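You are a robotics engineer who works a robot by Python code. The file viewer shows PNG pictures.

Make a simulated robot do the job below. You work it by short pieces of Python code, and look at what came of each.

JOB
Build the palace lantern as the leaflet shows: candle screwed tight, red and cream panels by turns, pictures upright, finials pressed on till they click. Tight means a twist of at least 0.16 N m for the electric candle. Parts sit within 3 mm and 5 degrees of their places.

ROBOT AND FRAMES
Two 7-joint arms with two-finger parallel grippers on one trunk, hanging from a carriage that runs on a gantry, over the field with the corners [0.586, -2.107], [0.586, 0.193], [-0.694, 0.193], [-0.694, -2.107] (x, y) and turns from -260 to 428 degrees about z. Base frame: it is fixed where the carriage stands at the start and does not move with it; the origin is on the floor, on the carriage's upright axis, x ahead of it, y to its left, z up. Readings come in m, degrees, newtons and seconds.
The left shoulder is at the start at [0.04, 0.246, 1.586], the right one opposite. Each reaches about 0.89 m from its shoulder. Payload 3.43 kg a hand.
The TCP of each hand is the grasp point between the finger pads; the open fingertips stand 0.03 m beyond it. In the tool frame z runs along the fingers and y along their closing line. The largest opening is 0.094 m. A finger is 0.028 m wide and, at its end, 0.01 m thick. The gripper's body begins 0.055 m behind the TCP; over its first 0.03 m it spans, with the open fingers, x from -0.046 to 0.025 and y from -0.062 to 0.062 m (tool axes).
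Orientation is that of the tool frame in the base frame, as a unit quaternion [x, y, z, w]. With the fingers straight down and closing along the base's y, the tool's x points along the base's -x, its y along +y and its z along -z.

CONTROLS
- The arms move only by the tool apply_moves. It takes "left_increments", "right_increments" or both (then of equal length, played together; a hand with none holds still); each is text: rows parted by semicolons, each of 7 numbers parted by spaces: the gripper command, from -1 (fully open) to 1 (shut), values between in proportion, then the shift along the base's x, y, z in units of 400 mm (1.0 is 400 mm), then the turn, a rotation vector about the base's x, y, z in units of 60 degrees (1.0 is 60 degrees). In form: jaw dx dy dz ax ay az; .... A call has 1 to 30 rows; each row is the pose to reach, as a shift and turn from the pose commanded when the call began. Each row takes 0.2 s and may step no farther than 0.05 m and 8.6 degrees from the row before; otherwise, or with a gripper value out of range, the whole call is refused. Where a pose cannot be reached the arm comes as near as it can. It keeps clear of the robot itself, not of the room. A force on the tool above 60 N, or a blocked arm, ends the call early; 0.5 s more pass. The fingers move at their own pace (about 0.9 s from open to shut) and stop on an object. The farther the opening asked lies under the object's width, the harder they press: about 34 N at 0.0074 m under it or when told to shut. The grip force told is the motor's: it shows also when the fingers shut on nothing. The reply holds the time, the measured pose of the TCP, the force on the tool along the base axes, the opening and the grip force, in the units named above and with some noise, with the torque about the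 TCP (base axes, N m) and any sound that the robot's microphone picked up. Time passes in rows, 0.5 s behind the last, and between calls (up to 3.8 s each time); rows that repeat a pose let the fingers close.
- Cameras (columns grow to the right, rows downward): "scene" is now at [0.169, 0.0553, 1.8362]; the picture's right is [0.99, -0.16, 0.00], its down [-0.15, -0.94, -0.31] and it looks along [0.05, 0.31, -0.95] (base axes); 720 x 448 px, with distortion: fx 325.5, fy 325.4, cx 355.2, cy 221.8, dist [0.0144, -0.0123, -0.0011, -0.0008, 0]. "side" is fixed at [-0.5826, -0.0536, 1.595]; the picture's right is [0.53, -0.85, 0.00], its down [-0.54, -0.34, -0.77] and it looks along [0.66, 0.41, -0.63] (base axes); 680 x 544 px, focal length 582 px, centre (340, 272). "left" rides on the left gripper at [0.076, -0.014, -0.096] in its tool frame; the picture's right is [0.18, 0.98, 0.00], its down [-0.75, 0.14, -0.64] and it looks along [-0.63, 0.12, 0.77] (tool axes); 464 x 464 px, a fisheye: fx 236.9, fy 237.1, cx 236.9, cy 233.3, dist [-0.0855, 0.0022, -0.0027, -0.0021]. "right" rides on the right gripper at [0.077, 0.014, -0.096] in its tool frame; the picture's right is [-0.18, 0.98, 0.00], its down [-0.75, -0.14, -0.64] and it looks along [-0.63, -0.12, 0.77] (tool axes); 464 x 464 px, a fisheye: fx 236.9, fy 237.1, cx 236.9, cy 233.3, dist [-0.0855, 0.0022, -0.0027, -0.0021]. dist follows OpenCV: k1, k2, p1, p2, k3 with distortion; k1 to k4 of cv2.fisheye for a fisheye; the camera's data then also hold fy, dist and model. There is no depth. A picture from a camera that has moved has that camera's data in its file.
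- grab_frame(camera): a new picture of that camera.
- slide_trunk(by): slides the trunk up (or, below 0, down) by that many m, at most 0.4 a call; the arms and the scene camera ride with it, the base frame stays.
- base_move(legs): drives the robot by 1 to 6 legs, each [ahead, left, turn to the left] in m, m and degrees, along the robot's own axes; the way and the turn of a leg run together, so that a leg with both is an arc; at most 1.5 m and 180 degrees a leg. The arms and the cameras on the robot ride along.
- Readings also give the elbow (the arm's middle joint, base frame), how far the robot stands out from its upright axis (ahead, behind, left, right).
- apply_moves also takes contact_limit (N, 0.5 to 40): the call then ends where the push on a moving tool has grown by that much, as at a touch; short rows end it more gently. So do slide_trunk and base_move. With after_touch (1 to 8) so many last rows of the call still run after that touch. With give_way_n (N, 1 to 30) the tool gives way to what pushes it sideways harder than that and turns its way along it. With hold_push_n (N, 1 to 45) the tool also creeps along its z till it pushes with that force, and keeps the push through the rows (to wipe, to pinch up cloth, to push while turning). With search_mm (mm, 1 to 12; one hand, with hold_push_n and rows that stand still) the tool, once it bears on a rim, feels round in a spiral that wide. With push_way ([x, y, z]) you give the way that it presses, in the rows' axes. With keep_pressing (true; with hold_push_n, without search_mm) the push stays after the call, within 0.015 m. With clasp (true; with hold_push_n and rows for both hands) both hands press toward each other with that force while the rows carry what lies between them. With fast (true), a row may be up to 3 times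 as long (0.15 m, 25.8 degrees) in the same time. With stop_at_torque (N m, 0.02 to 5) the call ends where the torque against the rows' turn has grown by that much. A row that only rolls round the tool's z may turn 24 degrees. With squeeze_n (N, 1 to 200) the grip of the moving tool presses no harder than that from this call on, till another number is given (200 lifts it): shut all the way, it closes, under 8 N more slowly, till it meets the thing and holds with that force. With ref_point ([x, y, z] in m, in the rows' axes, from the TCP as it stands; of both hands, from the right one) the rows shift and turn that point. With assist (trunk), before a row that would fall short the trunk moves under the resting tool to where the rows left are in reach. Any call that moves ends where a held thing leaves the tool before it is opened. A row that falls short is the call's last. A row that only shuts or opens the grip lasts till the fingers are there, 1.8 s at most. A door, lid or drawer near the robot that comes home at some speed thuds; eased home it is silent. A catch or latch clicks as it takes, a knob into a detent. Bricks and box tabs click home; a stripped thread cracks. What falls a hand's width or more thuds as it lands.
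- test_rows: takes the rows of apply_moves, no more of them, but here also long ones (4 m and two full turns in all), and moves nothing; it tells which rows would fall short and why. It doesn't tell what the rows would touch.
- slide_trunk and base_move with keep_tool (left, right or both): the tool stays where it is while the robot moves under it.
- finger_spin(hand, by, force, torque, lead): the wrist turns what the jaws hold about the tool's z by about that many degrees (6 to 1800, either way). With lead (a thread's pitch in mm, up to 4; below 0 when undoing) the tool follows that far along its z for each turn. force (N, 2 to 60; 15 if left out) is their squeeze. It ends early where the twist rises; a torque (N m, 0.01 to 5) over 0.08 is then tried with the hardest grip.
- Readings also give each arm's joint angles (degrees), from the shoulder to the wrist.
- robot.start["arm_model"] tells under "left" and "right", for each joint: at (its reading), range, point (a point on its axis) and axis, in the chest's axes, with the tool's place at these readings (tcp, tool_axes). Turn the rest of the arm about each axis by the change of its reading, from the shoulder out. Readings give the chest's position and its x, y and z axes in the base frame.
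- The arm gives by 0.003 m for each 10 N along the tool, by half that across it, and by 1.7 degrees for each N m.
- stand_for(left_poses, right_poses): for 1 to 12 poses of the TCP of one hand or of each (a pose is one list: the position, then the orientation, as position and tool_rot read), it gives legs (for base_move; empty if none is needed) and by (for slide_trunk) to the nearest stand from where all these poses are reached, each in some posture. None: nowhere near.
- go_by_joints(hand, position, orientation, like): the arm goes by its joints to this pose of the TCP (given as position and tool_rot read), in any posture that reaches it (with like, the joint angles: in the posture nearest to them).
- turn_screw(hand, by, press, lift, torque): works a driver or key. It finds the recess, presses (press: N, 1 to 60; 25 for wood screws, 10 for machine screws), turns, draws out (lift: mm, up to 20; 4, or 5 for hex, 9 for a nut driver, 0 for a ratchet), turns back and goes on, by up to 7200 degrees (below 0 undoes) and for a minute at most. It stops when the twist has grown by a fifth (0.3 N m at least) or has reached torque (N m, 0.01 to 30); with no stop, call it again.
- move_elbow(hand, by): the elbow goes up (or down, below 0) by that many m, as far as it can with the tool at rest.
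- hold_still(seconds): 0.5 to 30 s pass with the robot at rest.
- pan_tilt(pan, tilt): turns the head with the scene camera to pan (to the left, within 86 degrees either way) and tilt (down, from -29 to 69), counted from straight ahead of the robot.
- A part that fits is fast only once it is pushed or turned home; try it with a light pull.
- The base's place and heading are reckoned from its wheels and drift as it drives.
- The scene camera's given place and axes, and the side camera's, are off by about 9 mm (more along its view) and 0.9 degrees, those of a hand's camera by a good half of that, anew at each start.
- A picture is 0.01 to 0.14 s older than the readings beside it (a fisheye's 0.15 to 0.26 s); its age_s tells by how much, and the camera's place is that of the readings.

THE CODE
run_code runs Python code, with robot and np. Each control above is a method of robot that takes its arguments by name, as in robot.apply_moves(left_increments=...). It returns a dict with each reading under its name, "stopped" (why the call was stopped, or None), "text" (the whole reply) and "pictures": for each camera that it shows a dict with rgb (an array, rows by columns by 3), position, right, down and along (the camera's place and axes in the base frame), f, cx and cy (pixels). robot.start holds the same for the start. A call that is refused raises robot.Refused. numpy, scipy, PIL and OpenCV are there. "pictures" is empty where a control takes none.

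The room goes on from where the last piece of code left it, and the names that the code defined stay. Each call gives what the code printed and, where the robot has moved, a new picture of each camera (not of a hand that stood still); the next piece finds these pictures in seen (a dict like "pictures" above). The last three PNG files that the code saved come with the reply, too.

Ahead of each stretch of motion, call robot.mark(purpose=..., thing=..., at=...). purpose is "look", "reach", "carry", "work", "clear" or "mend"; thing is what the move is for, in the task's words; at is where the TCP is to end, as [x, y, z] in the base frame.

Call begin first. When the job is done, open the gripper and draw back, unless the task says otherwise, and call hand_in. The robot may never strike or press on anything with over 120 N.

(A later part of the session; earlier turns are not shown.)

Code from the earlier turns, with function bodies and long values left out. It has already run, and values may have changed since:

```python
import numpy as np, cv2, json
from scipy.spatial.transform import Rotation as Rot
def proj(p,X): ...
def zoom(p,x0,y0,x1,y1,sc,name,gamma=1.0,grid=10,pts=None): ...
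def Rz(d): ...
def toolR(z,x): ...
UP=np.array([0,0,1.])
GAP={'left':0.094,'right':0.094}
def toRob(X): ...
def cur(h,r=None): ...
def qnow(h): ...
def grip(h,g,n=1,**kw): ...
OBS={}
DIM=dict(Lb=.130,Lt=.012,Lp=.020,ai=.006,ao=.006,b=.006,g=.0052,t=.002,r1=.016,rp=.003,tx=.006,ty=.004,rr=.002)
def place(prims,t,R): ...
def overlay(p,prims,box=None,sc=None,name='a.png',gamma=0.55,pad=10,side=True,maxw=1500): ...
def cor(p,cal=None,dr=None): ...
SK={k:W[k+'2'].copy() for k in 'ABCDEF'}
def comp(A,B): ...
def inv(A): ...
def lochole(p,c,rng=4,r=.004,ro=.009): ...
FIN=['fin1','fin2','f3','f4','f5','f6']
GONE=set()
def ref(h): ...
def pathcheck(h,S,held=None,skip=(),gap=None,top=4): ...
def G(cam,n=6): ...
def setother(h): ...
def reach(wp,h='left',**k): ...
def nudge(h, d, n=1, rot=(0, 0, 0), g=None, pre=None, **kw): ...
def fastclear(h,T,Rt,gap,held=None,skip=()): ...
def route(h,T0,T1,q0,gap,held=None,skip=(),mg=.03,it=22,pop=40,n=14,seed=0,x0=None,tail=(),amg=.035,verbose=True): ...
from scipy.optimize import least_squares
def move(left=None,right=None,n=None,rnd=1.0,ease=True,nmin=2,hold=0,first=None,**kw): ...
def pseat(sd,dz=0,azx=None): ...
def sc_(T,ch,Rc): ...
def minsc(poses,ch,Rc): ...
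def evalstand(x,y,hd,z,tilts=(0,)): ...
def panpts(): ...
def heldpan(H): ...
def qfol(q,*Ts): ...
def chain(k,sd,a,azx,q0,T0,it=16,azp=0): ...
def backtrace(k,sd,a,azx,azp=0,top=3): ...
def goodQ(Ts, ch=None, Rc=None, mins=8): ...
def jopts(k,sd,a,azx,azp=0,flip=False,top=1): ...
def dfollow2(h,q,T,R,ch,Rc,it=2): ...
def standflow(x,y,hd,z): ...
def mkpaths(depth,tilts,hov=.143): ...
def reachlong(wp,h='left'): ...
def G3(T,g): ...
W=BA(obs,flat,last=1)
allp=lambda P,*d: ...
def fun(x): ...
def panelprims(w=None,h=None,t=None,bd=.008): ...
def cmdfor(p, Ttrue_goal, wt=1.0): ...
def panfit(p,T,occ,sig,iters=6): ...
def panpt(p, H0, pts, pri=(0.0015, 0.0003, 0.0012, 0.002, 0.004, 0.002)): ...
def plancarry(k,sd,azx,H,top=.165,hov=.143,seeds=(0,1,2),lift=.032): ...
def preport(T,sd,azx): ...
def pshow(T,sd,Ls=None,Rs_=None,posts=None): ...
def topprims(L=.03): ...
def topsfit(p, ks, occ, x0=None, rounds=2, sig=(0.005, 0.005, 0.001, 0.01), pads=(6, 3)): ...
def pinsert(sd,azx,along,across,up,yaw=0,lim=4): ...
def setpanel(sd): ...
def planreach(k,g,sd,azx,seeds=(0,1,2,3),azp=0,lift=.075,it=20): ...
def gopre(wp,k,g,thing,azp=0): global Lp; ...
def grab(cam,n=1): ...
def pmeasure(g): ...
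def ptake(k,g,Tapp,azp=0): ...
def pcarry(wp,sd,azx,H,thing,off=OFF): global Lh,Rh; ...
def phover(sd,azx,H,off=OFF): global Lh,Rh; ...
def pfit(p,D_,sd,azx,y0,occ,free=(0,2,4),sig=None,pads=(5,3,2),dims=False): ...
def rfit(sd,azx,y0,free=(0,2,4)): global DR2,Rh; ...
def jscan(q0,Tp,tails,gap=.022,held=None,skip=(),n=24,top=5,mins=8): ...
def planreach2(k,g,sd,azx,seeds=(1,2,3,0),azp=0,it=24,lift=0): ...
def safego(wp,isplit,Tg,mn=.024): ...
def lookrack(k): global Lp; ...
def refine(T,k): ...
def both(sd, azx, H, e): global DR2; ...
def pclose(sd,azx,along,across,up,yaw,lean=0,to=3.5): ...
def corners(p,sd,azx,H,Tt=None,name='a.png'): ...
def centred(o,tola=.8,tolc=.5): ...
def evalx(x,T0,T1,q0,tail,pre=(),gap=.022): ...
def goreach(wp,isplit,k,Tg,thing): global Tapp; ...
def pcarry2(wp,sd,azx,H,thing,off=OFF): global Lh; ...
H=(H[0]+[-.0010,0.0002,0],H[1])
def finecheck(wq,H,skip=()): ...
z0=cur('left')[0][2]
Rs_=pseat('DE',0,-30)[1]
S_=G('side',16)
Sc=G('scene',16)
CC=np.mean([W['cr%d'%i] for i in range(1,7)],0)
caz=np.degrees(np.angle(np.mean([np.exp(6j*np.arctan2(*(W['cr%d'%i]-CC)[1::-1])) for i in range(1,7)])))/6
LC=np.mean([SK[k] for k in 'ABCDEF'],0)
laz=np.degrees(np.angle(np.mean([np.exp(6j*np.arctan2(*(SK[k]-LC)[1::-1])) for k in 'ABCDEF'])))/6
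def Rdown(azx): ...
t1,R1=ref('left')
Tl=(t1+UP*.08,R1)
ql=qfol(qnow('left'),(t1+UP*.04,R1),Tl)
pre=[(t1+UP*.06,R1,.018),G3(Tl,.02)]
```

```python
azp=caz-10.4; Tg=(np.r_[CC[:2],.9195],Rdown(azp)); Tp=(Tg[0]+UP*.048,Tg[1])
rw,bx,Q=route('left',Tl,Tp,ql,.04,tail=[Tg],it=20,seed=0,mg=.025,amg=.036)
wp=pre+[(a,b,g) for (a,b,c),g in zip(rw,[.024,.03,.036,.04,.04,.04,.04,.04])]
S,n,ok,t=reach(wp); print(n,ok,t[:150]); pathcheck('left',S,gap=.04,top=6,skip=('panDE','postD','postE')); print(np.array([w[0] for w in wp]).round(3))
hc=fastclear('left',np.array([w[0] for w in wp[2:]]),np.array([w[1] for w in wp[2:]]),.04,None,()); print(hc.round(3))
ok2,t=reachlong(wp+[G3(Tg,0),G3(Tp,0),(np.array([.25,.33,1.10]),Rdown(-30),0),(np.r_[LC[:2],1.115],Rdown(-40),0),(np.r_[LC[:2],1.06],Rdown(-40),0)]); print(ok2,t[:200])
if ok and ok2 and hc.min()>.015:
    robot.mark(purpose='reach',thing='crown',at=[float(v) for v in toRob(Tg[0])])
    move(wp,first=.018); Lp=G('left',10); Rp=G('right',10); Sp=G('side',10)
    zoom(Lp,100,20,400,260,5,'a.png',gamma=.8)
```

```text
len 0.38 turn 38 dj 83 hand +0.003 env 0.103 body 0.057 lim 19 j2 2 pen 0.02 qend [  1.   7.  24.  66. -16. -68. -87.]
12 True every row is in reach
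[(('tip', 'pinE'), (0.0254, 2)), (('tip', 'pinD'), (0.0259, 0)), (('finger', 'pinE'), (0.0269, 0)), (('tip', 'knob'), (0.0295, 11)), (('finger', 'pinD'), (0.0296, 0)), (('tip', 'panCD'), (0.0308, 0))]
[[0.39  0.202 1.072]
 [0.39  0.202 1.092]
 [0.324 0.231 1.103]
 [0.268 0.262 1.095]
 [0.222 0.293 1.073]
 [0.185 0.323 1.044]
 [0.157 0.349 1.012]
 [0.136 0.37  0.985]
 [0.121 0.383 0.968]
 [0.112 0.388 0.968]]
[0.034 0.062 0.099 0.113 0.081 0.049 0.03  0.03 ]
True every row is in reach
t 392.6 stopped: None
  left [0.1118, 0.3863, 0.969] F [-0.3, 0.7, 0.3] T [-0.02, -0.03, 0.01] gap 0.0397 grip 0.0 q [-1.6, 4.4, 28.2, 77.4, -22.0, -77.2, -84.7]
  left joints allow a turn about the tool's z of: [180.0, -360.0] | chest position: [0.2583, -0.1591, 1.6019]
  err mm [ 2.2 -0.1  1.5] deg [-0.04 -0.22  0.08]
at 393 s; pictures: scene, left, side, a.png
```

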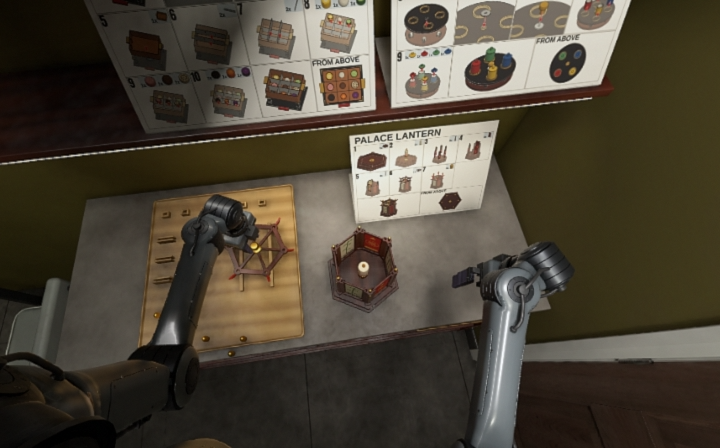

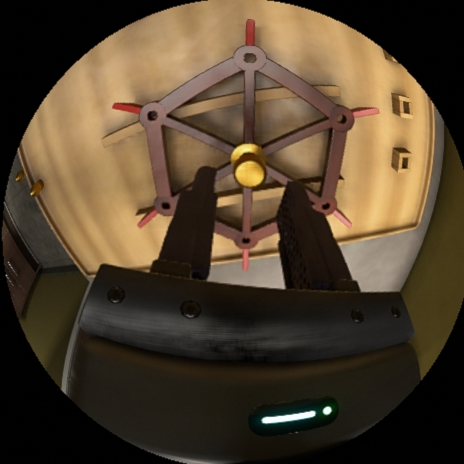

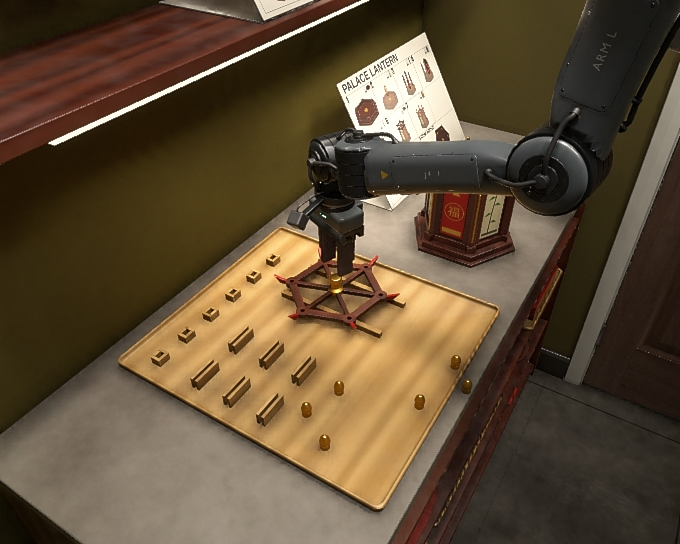

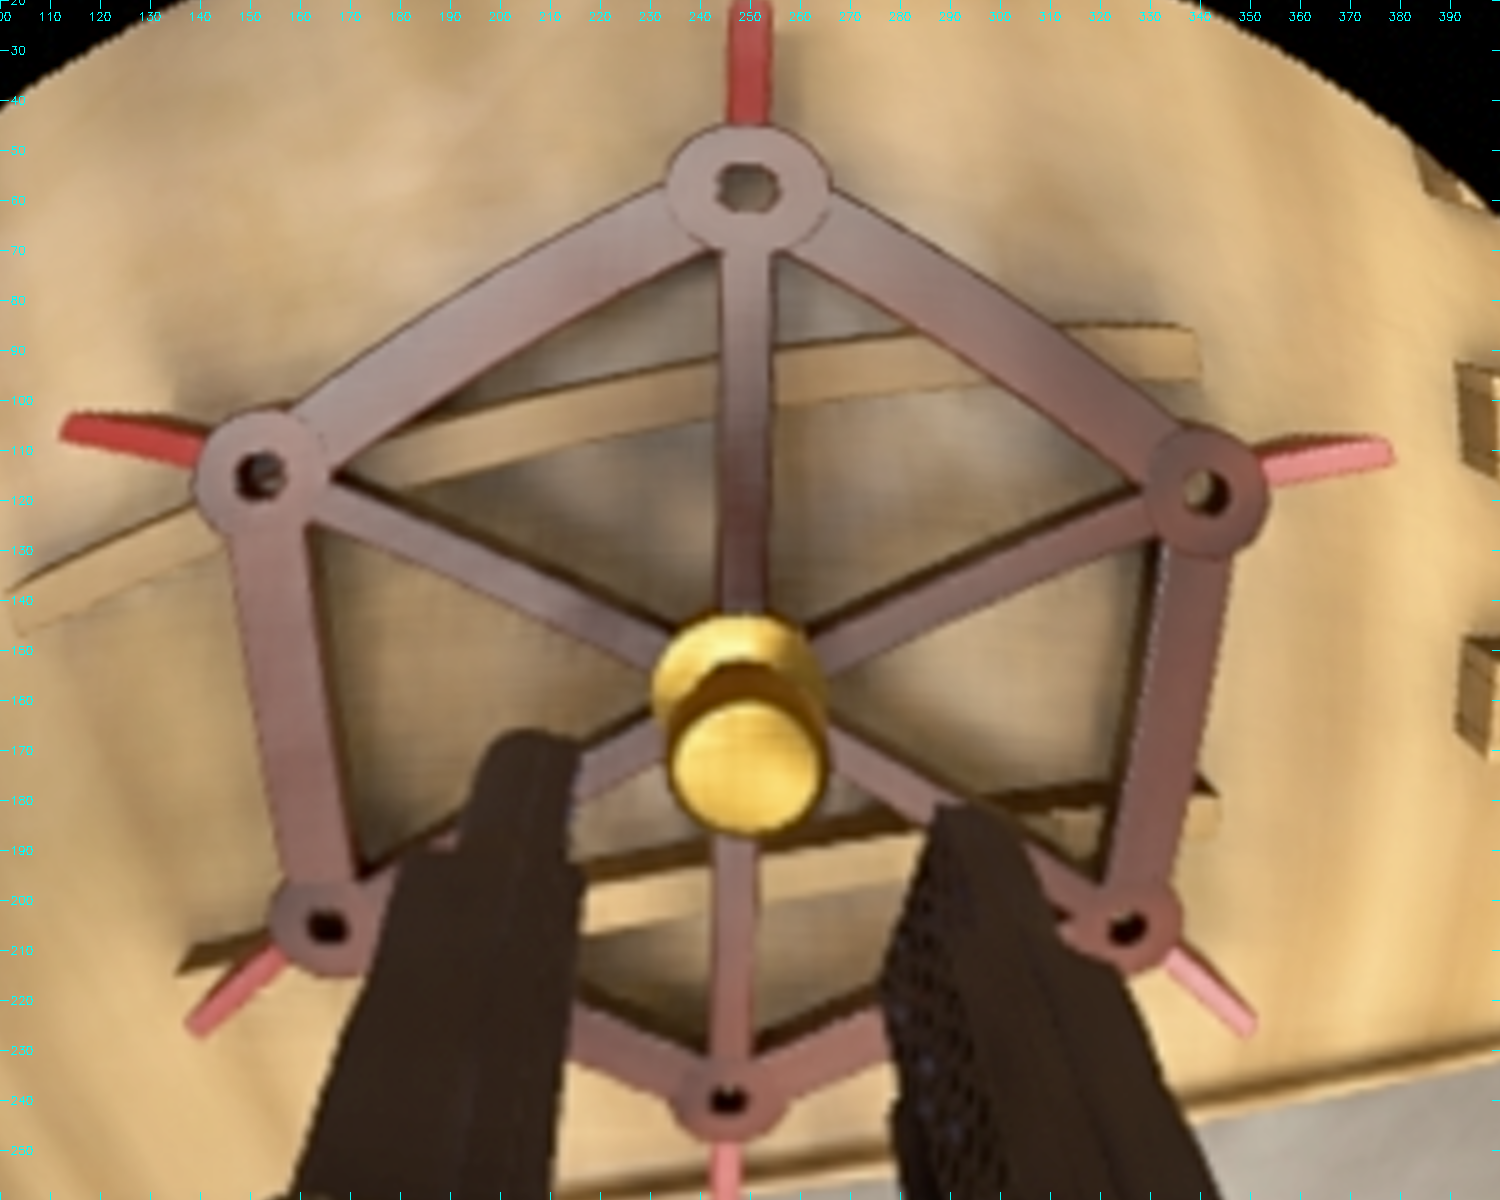

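```python
CR=.085; CTH=.008
def cholepts(T,z=0): return np.array([T[0]+T[1]@np.array([CR*np.cos(np.radians(60*i)),CR*np.sin(np.radians(60*i)),z]) for i in range(6)])
def crownprims(knob=True,tips=True):
    P=[]; I=np.eye(3)
    for i in range(6):
        Z=Rz(60*i); P.append(('cyl',Z@np.array([CR,0,-CTH/2]),I,np.array([.0112,.0112,CTH/2])))
        P.append(('box',Z@np.array([.045,0,-CTH/2-.0003]),Z,np.array([.032,.0036,CTH/2-.0003])))
        Z2=Rz(60*i+30); P.append(('box',Z2@np.array([CR*.866,0,-CTH/2-.0002]),Z2,np.array([.0068,.036,CTH/2-.0002])))
        if tips: P.append(('box',Z@np.array([.109,0,.002]),Z,np.array([.014,.003,.009])))
    if knob: P+=[('cyl',np.array([0,0,-.003]),I,np.array([.014,.014,.0045])),('cyl',np.array([0,0,.010]),I,np.array([.0085,.0085,.009])),('cyl',np.array([0,0,.0205]),I,np.array([.0108,.0108,.004]))]
    return P
def crownfit(p,T0,idx=range(6),sig=(.004,.004,.003,.01,.01,.03),rng=5,verbose=True):
    q=cor(p); T=T0
    for rg in(rng,1.5):
        X=cholepts(T); ob={i:lochole(p,X[i],rg,r=.0042) for i in idx}
        def tf(x): return (T0[0]+x[:3],Rot.from_rotvec(x[3:]).as_matrix()@T0[1])
        def f(x): U=proj(q,cholepts(tf(x))); return np.r_[np.concatenate([(U[i]-ob[i][0])/.2 for i in ob]),x/np.array(sig)]
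        s=least_squares(f,np.zeros(6),loss='soft_l1'); T=tf(s.x)
    if verbose: print('crown shift',(s.x[:3]*1000).round(2),'rot',np.degrees(s.x[3:]).round(2),'res px',(f(s.x)[:2*len(ob)]*.2).round(2),'q',[round(ob[i][1],2) for i in ob])
    return T
Tc0=(CC.copy(),Rz(caz+180))
Tca=crownfit(Lp,(CC+[0.001,0.001,0],Tc0[1]))
X=cholepts(Tca); hp=[('cyl',x,np.eye(3),np.array([.0042,.0042,.0001])) for x in X]
overlay(Lp,place(crownprims(),*Tca)+hp,name='a.png',box=(130,35,370,255),sc=4)
overlay(Lp,place(crownprims(),*Tca)+hp,name='b.png',box=(222,135,274,195),sc=14)
overlay(Lp,place(crownprims(),*Tca)+hp,name='c.png',box=(228,38,272,78),sc=16)
```

```text
crown shift [1.54 1.36 0.19] rot [-0.14  0.05  0.06] res px [ 0.02 -0.11 -0.07 -0.03  0.11 -0.02  0.21  0.02 -0.26  0.14 -0.06  0.  ] q [np.float64(0.08), np.float64(0.05), np.float64(0.08), np.float64(0.11), np.float64(0.1), np.float64(0.13)]
at 393 s; pictures: a.png, b.png, c.png
```

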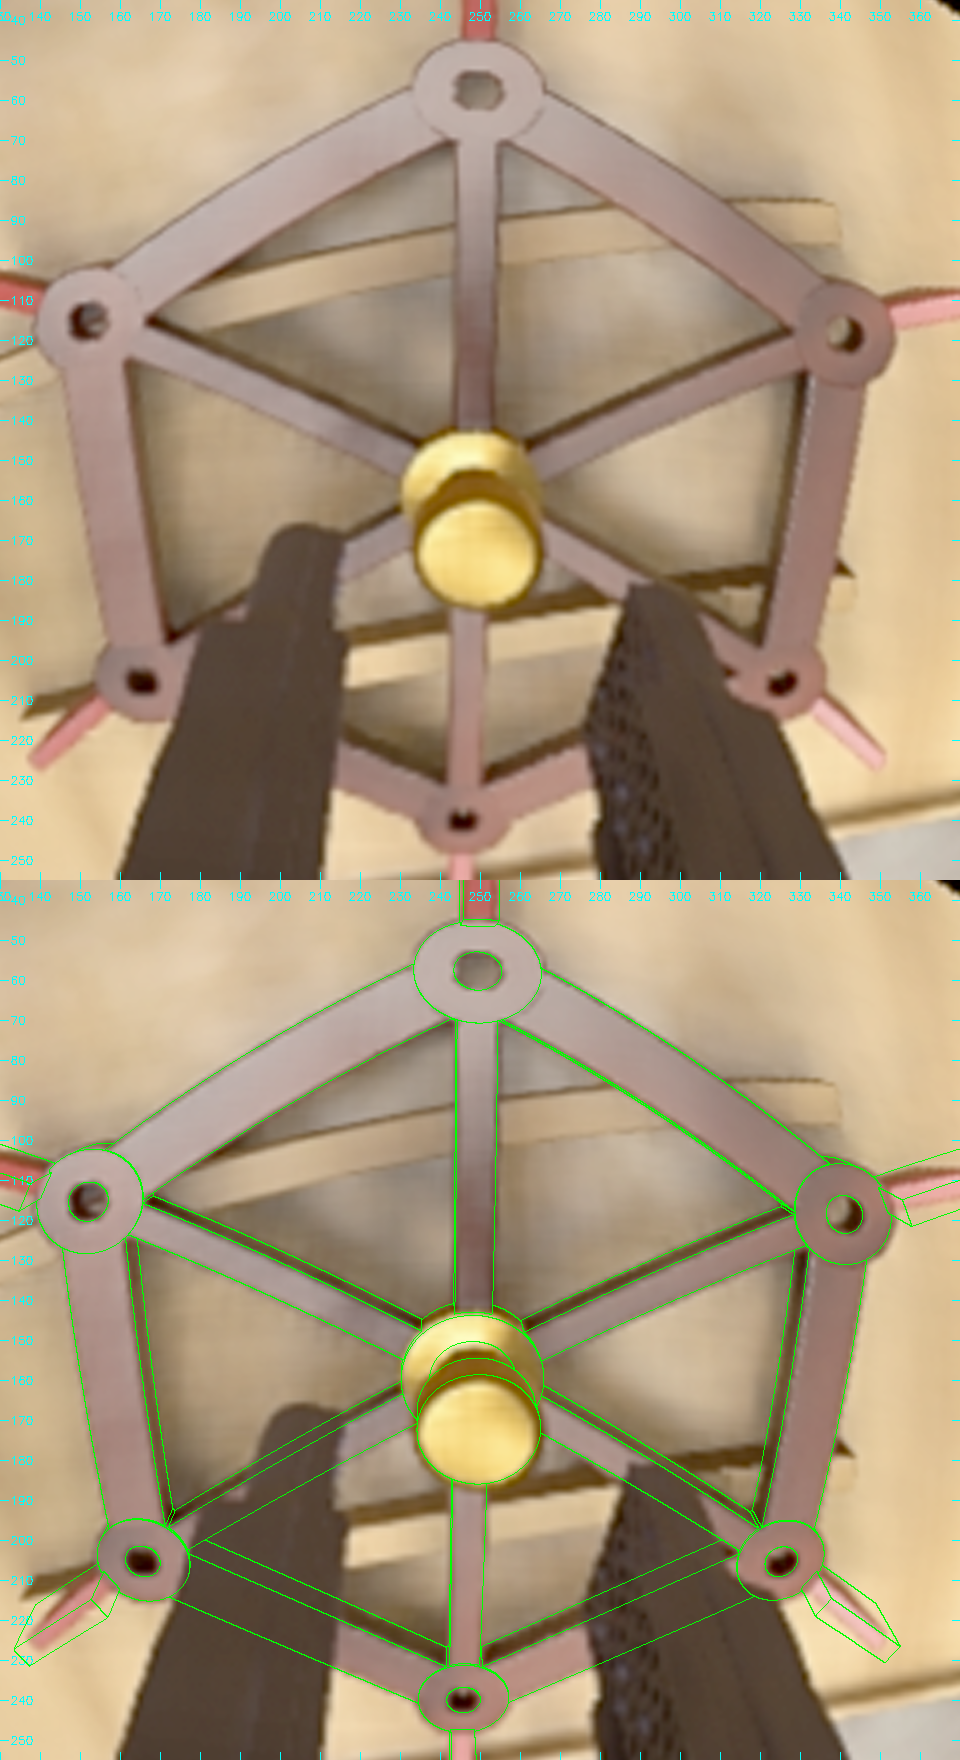

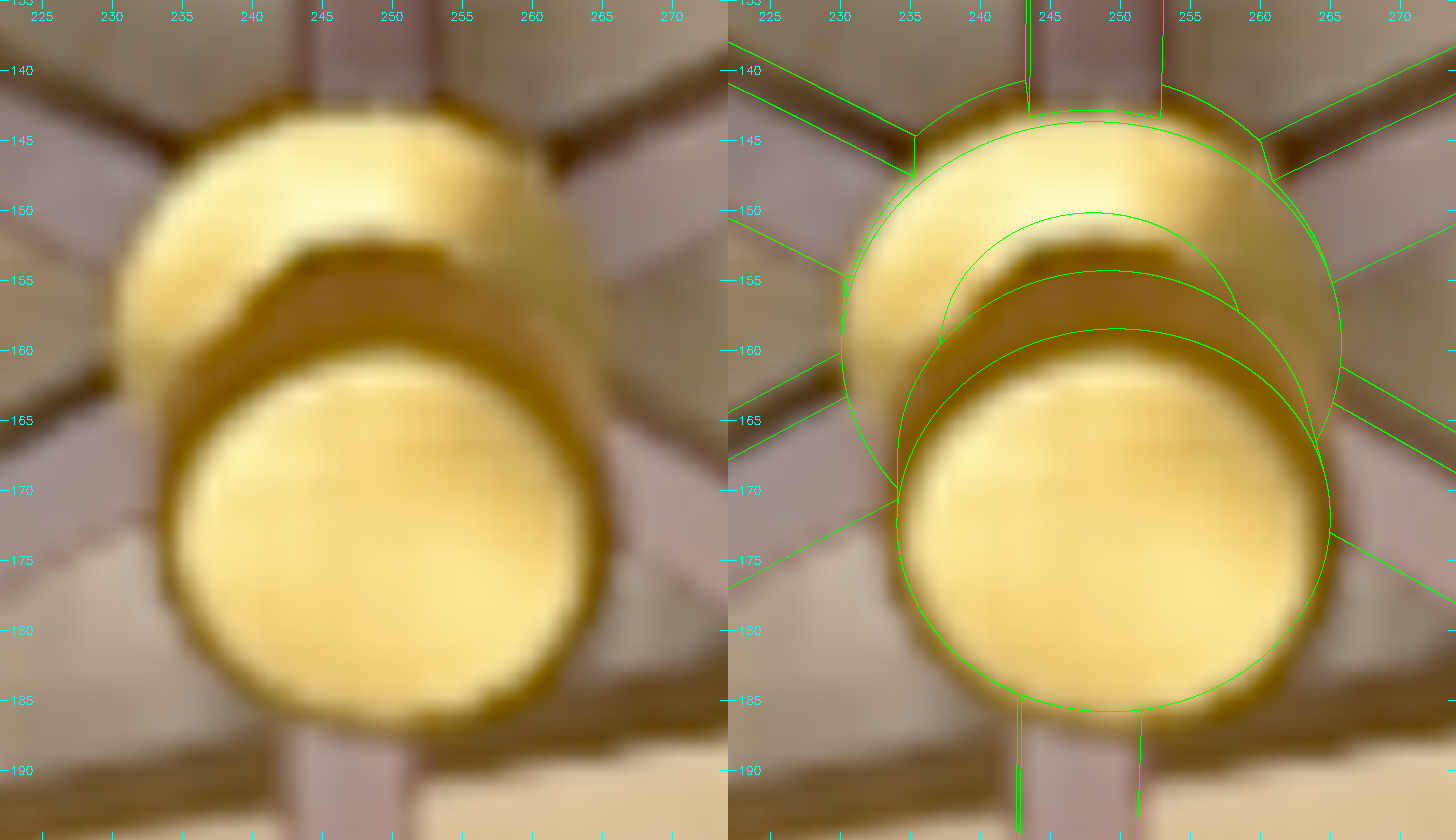

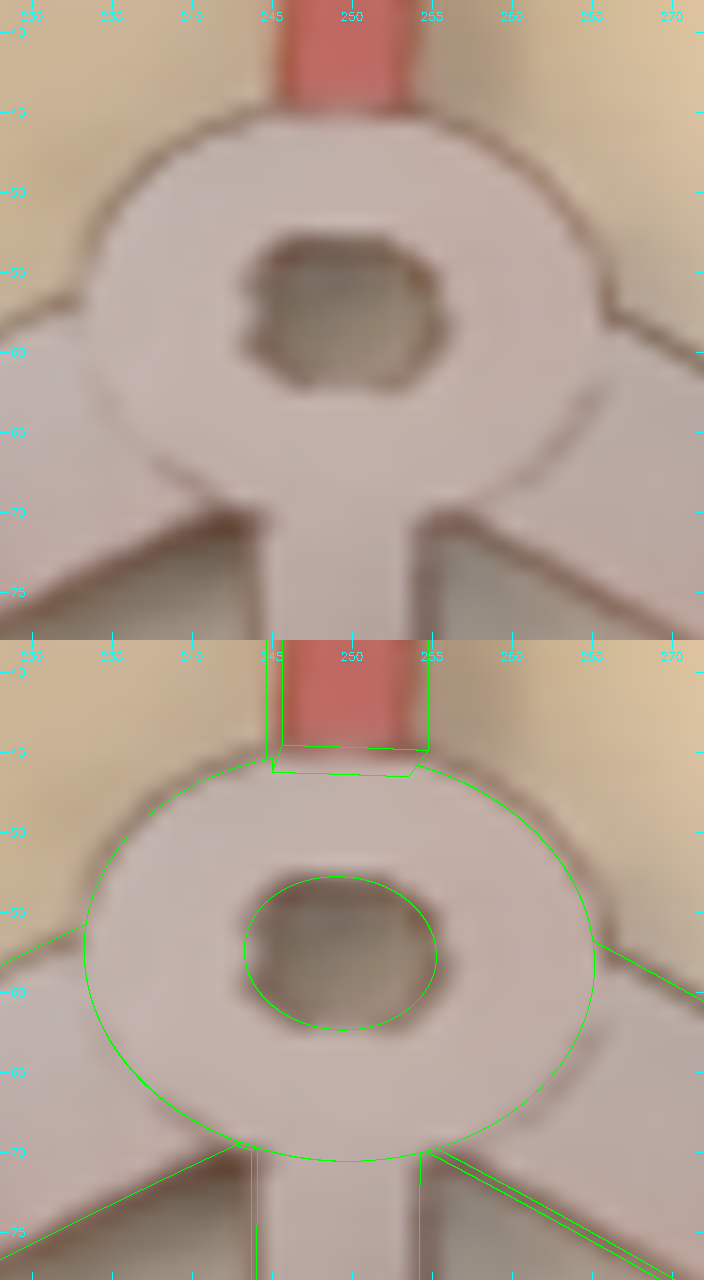

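```python
tg=Tca[0]+UP*.0348+.5*(ref('left')[0]-cur('left')[0]); Rg=Rdown(azp)
move([(tg+UP*.025,Rg,.036),(tg,Rg,.032)],n=5)
grip('left',0.0,n=2,squeeze_n=40)
Lg=G('left',10); Tt=cur('left'); Tcg=crownfit(Lg,Tca,idx=(0,1,2,4,5)); HC=comp(inv(Tt),Tcg); print(HC[0],np.degrees(Rot.from_matrix(HC[1]@np.diag([1,-1,-1])).as_rotvec()))
X=cholepts(Tcg); hp=[('cyl',x,np.eye(3),np.array([.0042,.0042,.0001])) for x in X]
overlay(Lg,place(crownprims(),*Tcg)+hp,name='a.png',box=(90,25,410,275),sc=3.6)
```

```text
t 394.1 stopped: None
  left [0.1105, 0.39, 0.9206] F [0.1, 0.2, -0.5] T [0.03, 0.02, 0.0] gap 0.032 grip 0.1 q [1.2, 7.1, 24.6, 65.2, -17.1, -68.6, -86.9]
  left joints allow a turn about the tool's z of: [220.0, -360.0] | chest position: [0.2583, -0.1591, 1.6018]
  err mm [-1.1  1.2  1.1] deg [-0.16 -0.2   0.08]
t 394.9 stopped: None
  left [0.1105, 0.39, 0.9206] F [-0.6, 0.1, 0.4] T [-0.1, -0.04, 0.02] gap 0.0229 grip 34.0 q [1.2, 7.1, 24.6, 65.2, -17.1, -68.6, -86.9]
  left joints allow a turn about the tool's z of: [220.0, -360.0] | chest position: [0.2583, -0.1591, 1.6018]
crown shift [-1.56  1.08 -0.19] rot [-0.   -0.47  0.07] res px [-0.16 -0.    0.06 -0.2   0.07  0.27 -0.25 -0.13  0.25  0.09] q [np.float64(0.11), np.float64(0.06), np.float64(0.08), np.float64(0.05), np.float64(0.16)]
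[ 0.0001 -0.0001  0.0357] [ -0.061   -0.0886 -10.3326]
at 395 s; pictures: scene, left, side, a.png
```

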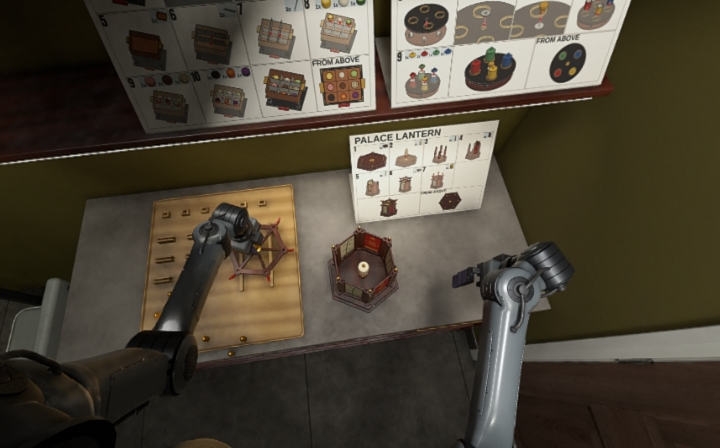

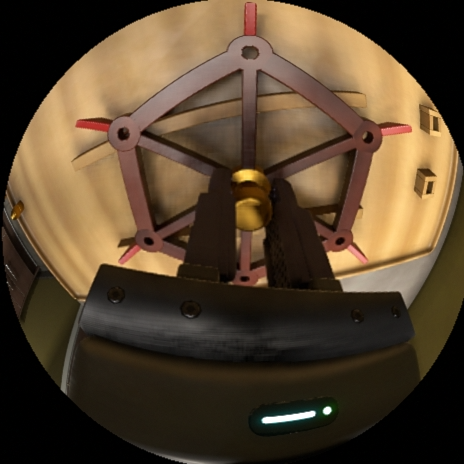

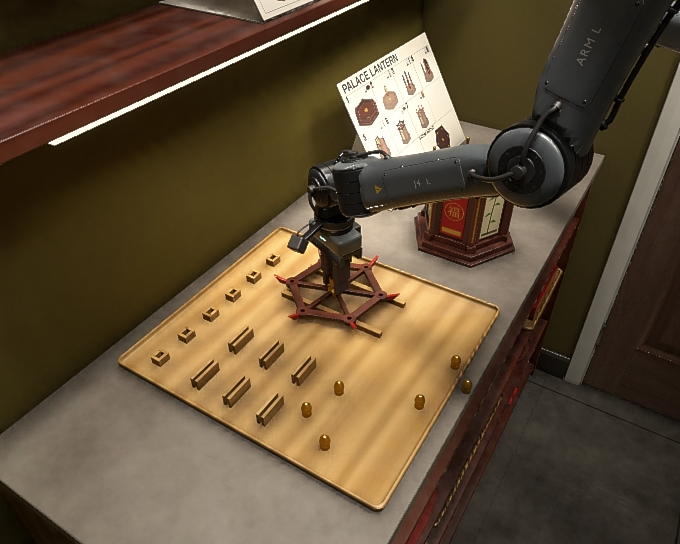

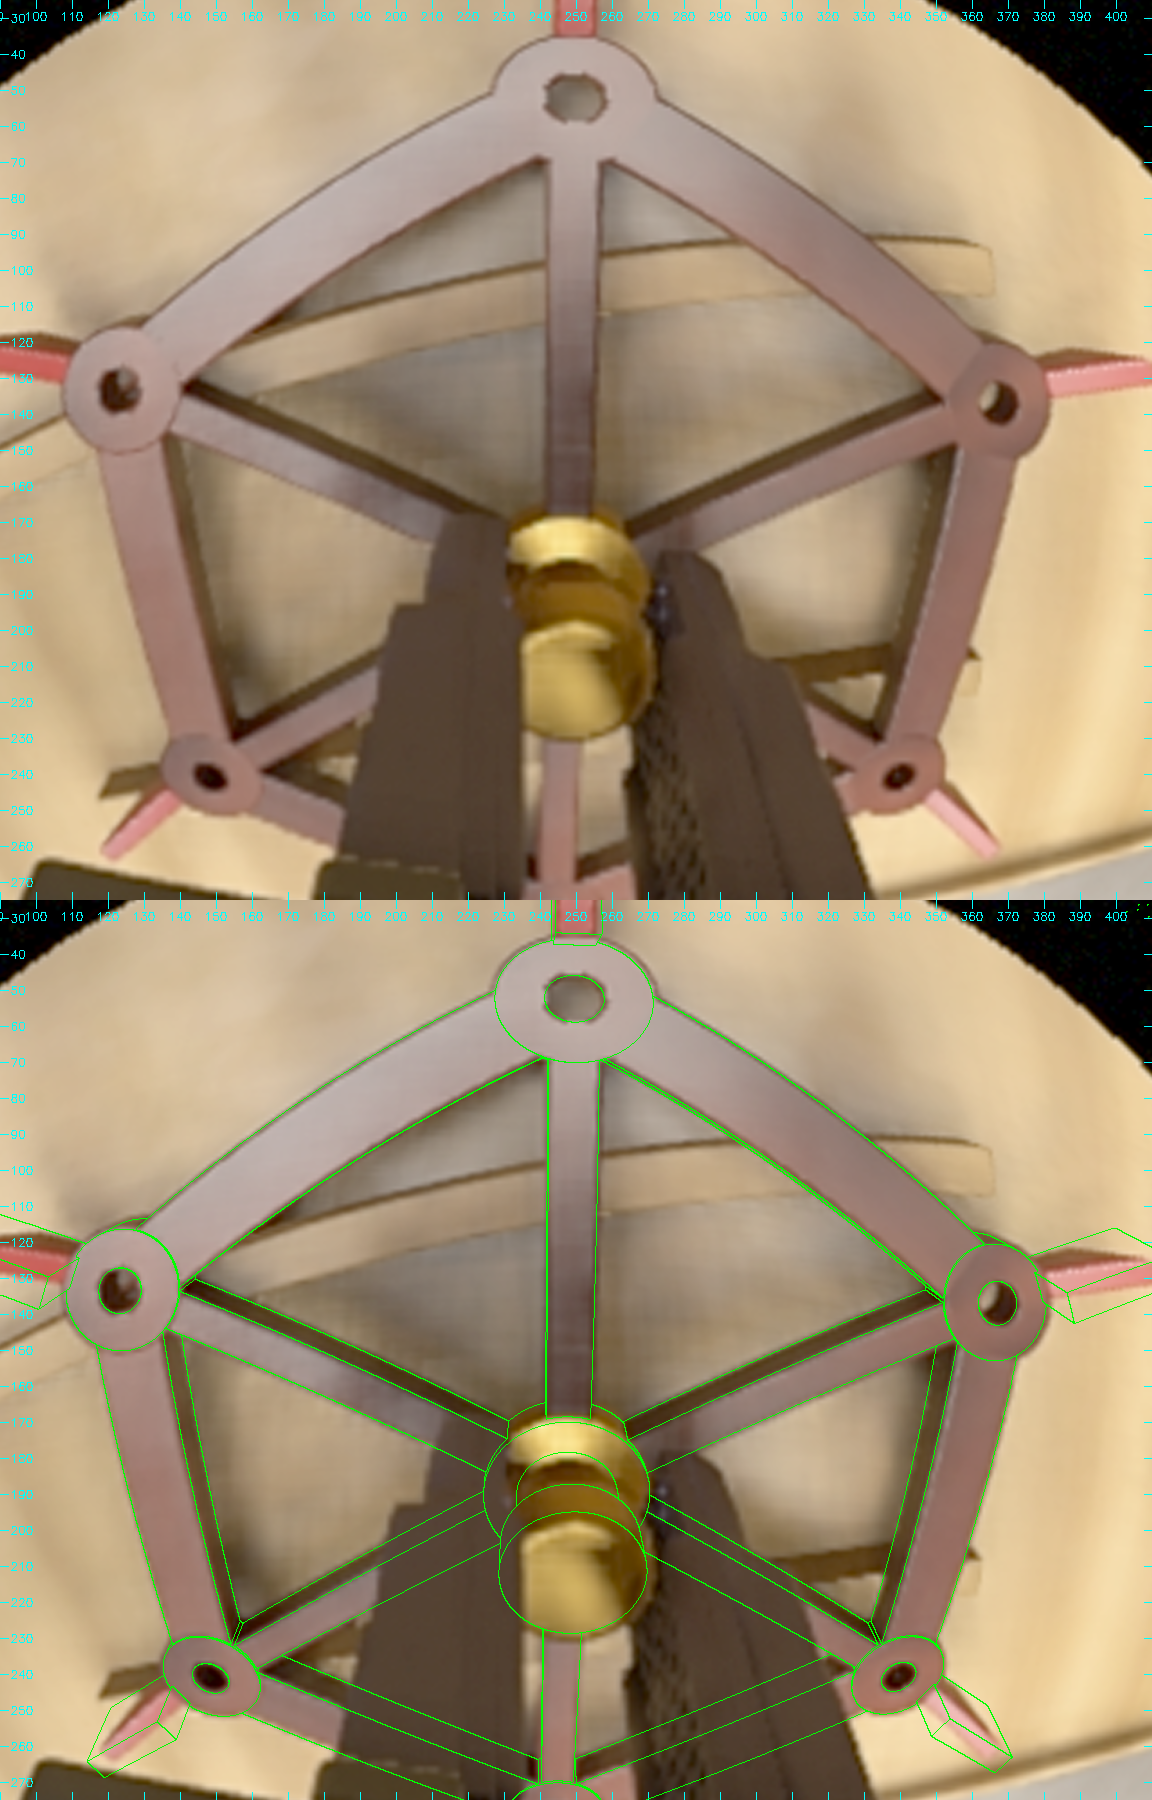

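```python
for k in [k for k in OBS if k.startswith('crown') or k.startswith('crtip') or k.startswith('spoke') or k=='knob']: OBS.pop(k)
GONE|={'knob'}|{'cr%d'%i for i in range(1,7)}
pts=[]
for i in range(6):
    Z=Rz(60*i); Z2=Rz(60*i+30)
    for r_,z_ in ((.123,.011),(.11,-.004),(.096,-.008),(.074,-.008),(.04,-.008)): pts+=[Z@np.array([r_,0,z_])]*4
    for y_ in (-.025,0,.025): pts+=[Z2@np.array([.08,y_,-.008])]*4
heldc=np.array(pts)@HC[1].T+HC[0]
PINZ=LC[2]+DIM['Lb']+DIM['Lp']; print(PINZ)
def cseat(gap): return np.r_[LC[:2],PINZ+CTH+gap],Rz(laz+180)   # crown with its underside `gap` above the pin tops
g=inv(HC); t1,R1=ref('left'); Tl=(t1+UP*.03,R1); Tq=comp(cseat(.03),g); Th=comp(cseat(.006),g); setother('left')
x0=np.zeros(12); x0[2]=.1; x0[5]=.06
for s in (0,1,2):
    rw,bx,Q=route('left',Tl,Tq,qfol(qnow('left'),Tl),.022,heldc,tail=[Th,comp(cseat(-.019),g)],it=22,mg=.025,seed=s,x0=x0,amg=.04)
    wp=[(t1+UP*.022,R1,0.0),G3(Tl,0.0)]+[(a,b,0.0) for a,b,c in rw]+[G3(Th,0.0)]
    ok,t=reachlong(wp+[G3(comp(cseat(-.022),g),0)]); S,n,ok2,t2=reach(wp); print(n,ok,ok2,t[:150],t2[:150])
    if ok and ok2: break
pathcheck('left',S,heldc,gap=.022,top=9); print(np.array([w[0] for w in wp]).round(3)); print(Q[1::2].round())
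print([round(float(np.degrees(np.arccos(-w[1][2,2]))),1) for w in wp])
```

```text
1.0469730893228502
len 0.42 turn 26 dj 70 hand +0.003 env 0.087 body 0.032 lim 11 j2 -4 pen 0.22 qend [  6.  -3. -17.  88. -13. -94. -66.]
13 True True every row is in reach every row is in reach
[(('held', 'pinA'), (0.0095, 12)), (('held', 'pinB'), (0.0095, 12)), (('held', 'pinC'), (0.0097, 12)), (('held', 'pinD'), (0.0097, 12)), (('held', 'pinE'), (0.0097, 12)), (('held', 'pinF'), (0.0097, 12)), (('held', 'panAB'), (0.0252, 12)), (('held', 'panCD'), (0.0252, 12)), (('held', 'panEF'), (0.0252, 12))]
[[0.113 0.391 0.942]
 [0.113 0.391 0.95 ]
 [0.146 0.352 0.995]
 [0.174 0.326 1.036]
 [0.201 0.309 1.072]
 [0.231 0.299 1.101]
 [0.265 0.292 1.122]
 [0.307 0.285 1.133]
 [0.36  0.277 1.133]
 [0.426 0.263 1.121]
 [0.426 0.263 1.097]]
[[  -8.    4.   16.   90.  -15.  -84.  -81.]
 [ -12.    4.    9.  101.  -13.  -92.  -76.]
 [ -12.    5.    3.  108.  -13.  -98.  -73.]
 [ -10.    5.   -2.  112.  -13. -102.  -70.]
 [  -7.    4.   -6.  111.  -13. -104.  -68.]
 [  -2.    1.  -11.  106.  -13. -104.  -67.]
 [   6.   -4.  -16.   95.  -13. -102.  -67.]
 [   6.   -3.  -17.   88.  -13.  -94.  -66.]]
[0.1, 0.1, 4.1, 6.4, 7.3, 7.2, 6.6, 5.4, 3.3, 0.1, 0.1]
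at 395 s; pictures: scene, side
```

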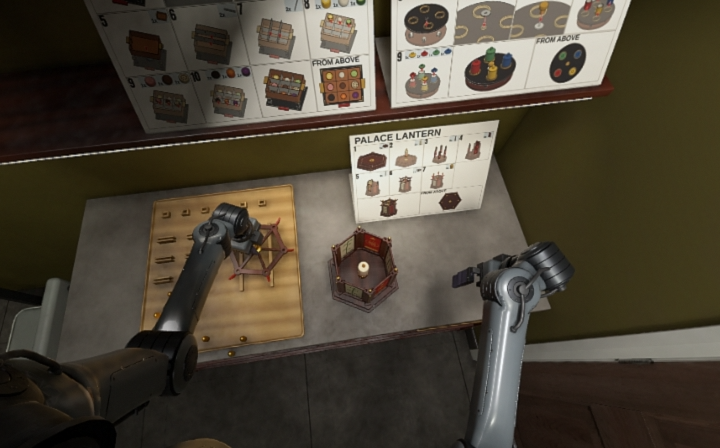

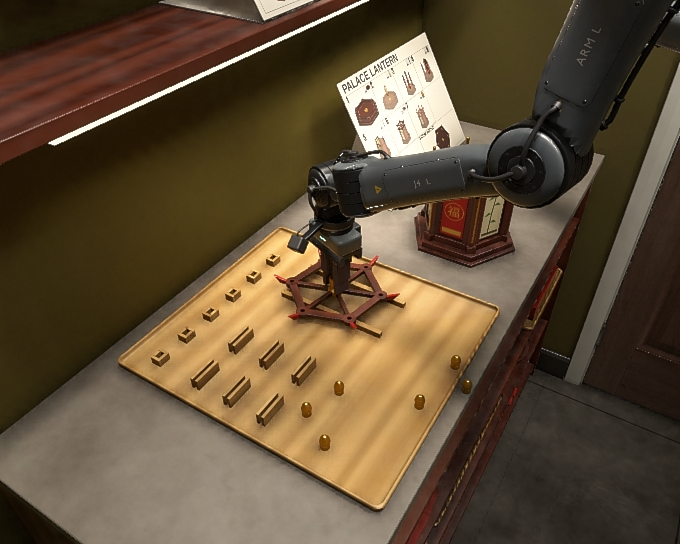

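```python
off=np.array([.001,.0023,0]); wp[-1]=(wp[-1][0]+off,)+wp[-1][1:]; wp[-2]=(wp[-2][0]+off,)+wp[-2][1:]
robot.mark(purpose='carry',thing='crown',at=[float(v) for v in toRob(comp(cseat(-.019),g)[0])])
move(wp,nmin=20)
Lh=G('left',12); Rh=G('right',12); Tt=cur('left'); Tcg=crownfit(Lh,comp(Tt,HC),idx=(1,2,4,5),sig=(.001,.001,.0005,.01,.01,.01),rng=3)
zoom(Lh,90,25,410,275,5,'a.png',gamma=.8)
zoom(Rh,350,70,464,250,9,'b.png',gamma=.8)
```

```text
t 399.3 stopped: None
  left [0.4242, 0.2636, 1.0965] F [-0.6, 0.2, -1.7] T [-0.02, -0.03, 0.0] gap 0.0229 grip 33.9 q [5.5, -3.5, -16.0, 91.6, -13.2, -98.1, -66.1]
  left joints allow a turn about the tool's z of: [120.0, -300.0] | chest position: [0.2583, -0.1592, 1.6014]
  err mm [-1.  -0.9 -0.2] deg [-0.04 -0.22  0.45]
crown shift [-0.16  0.14 -0.05] rot [ 0.01 -0.27 -0.05] res px [-0.12 -0.11  0.2   0.04 -0.01  0.01 -0.04  0.05] q [np.float64(0.14), np.float64(0.07), np.float64(0.05), np.float64(0.14)]
at 399 s; pictures: scene, left, side, a.png, b.png
```

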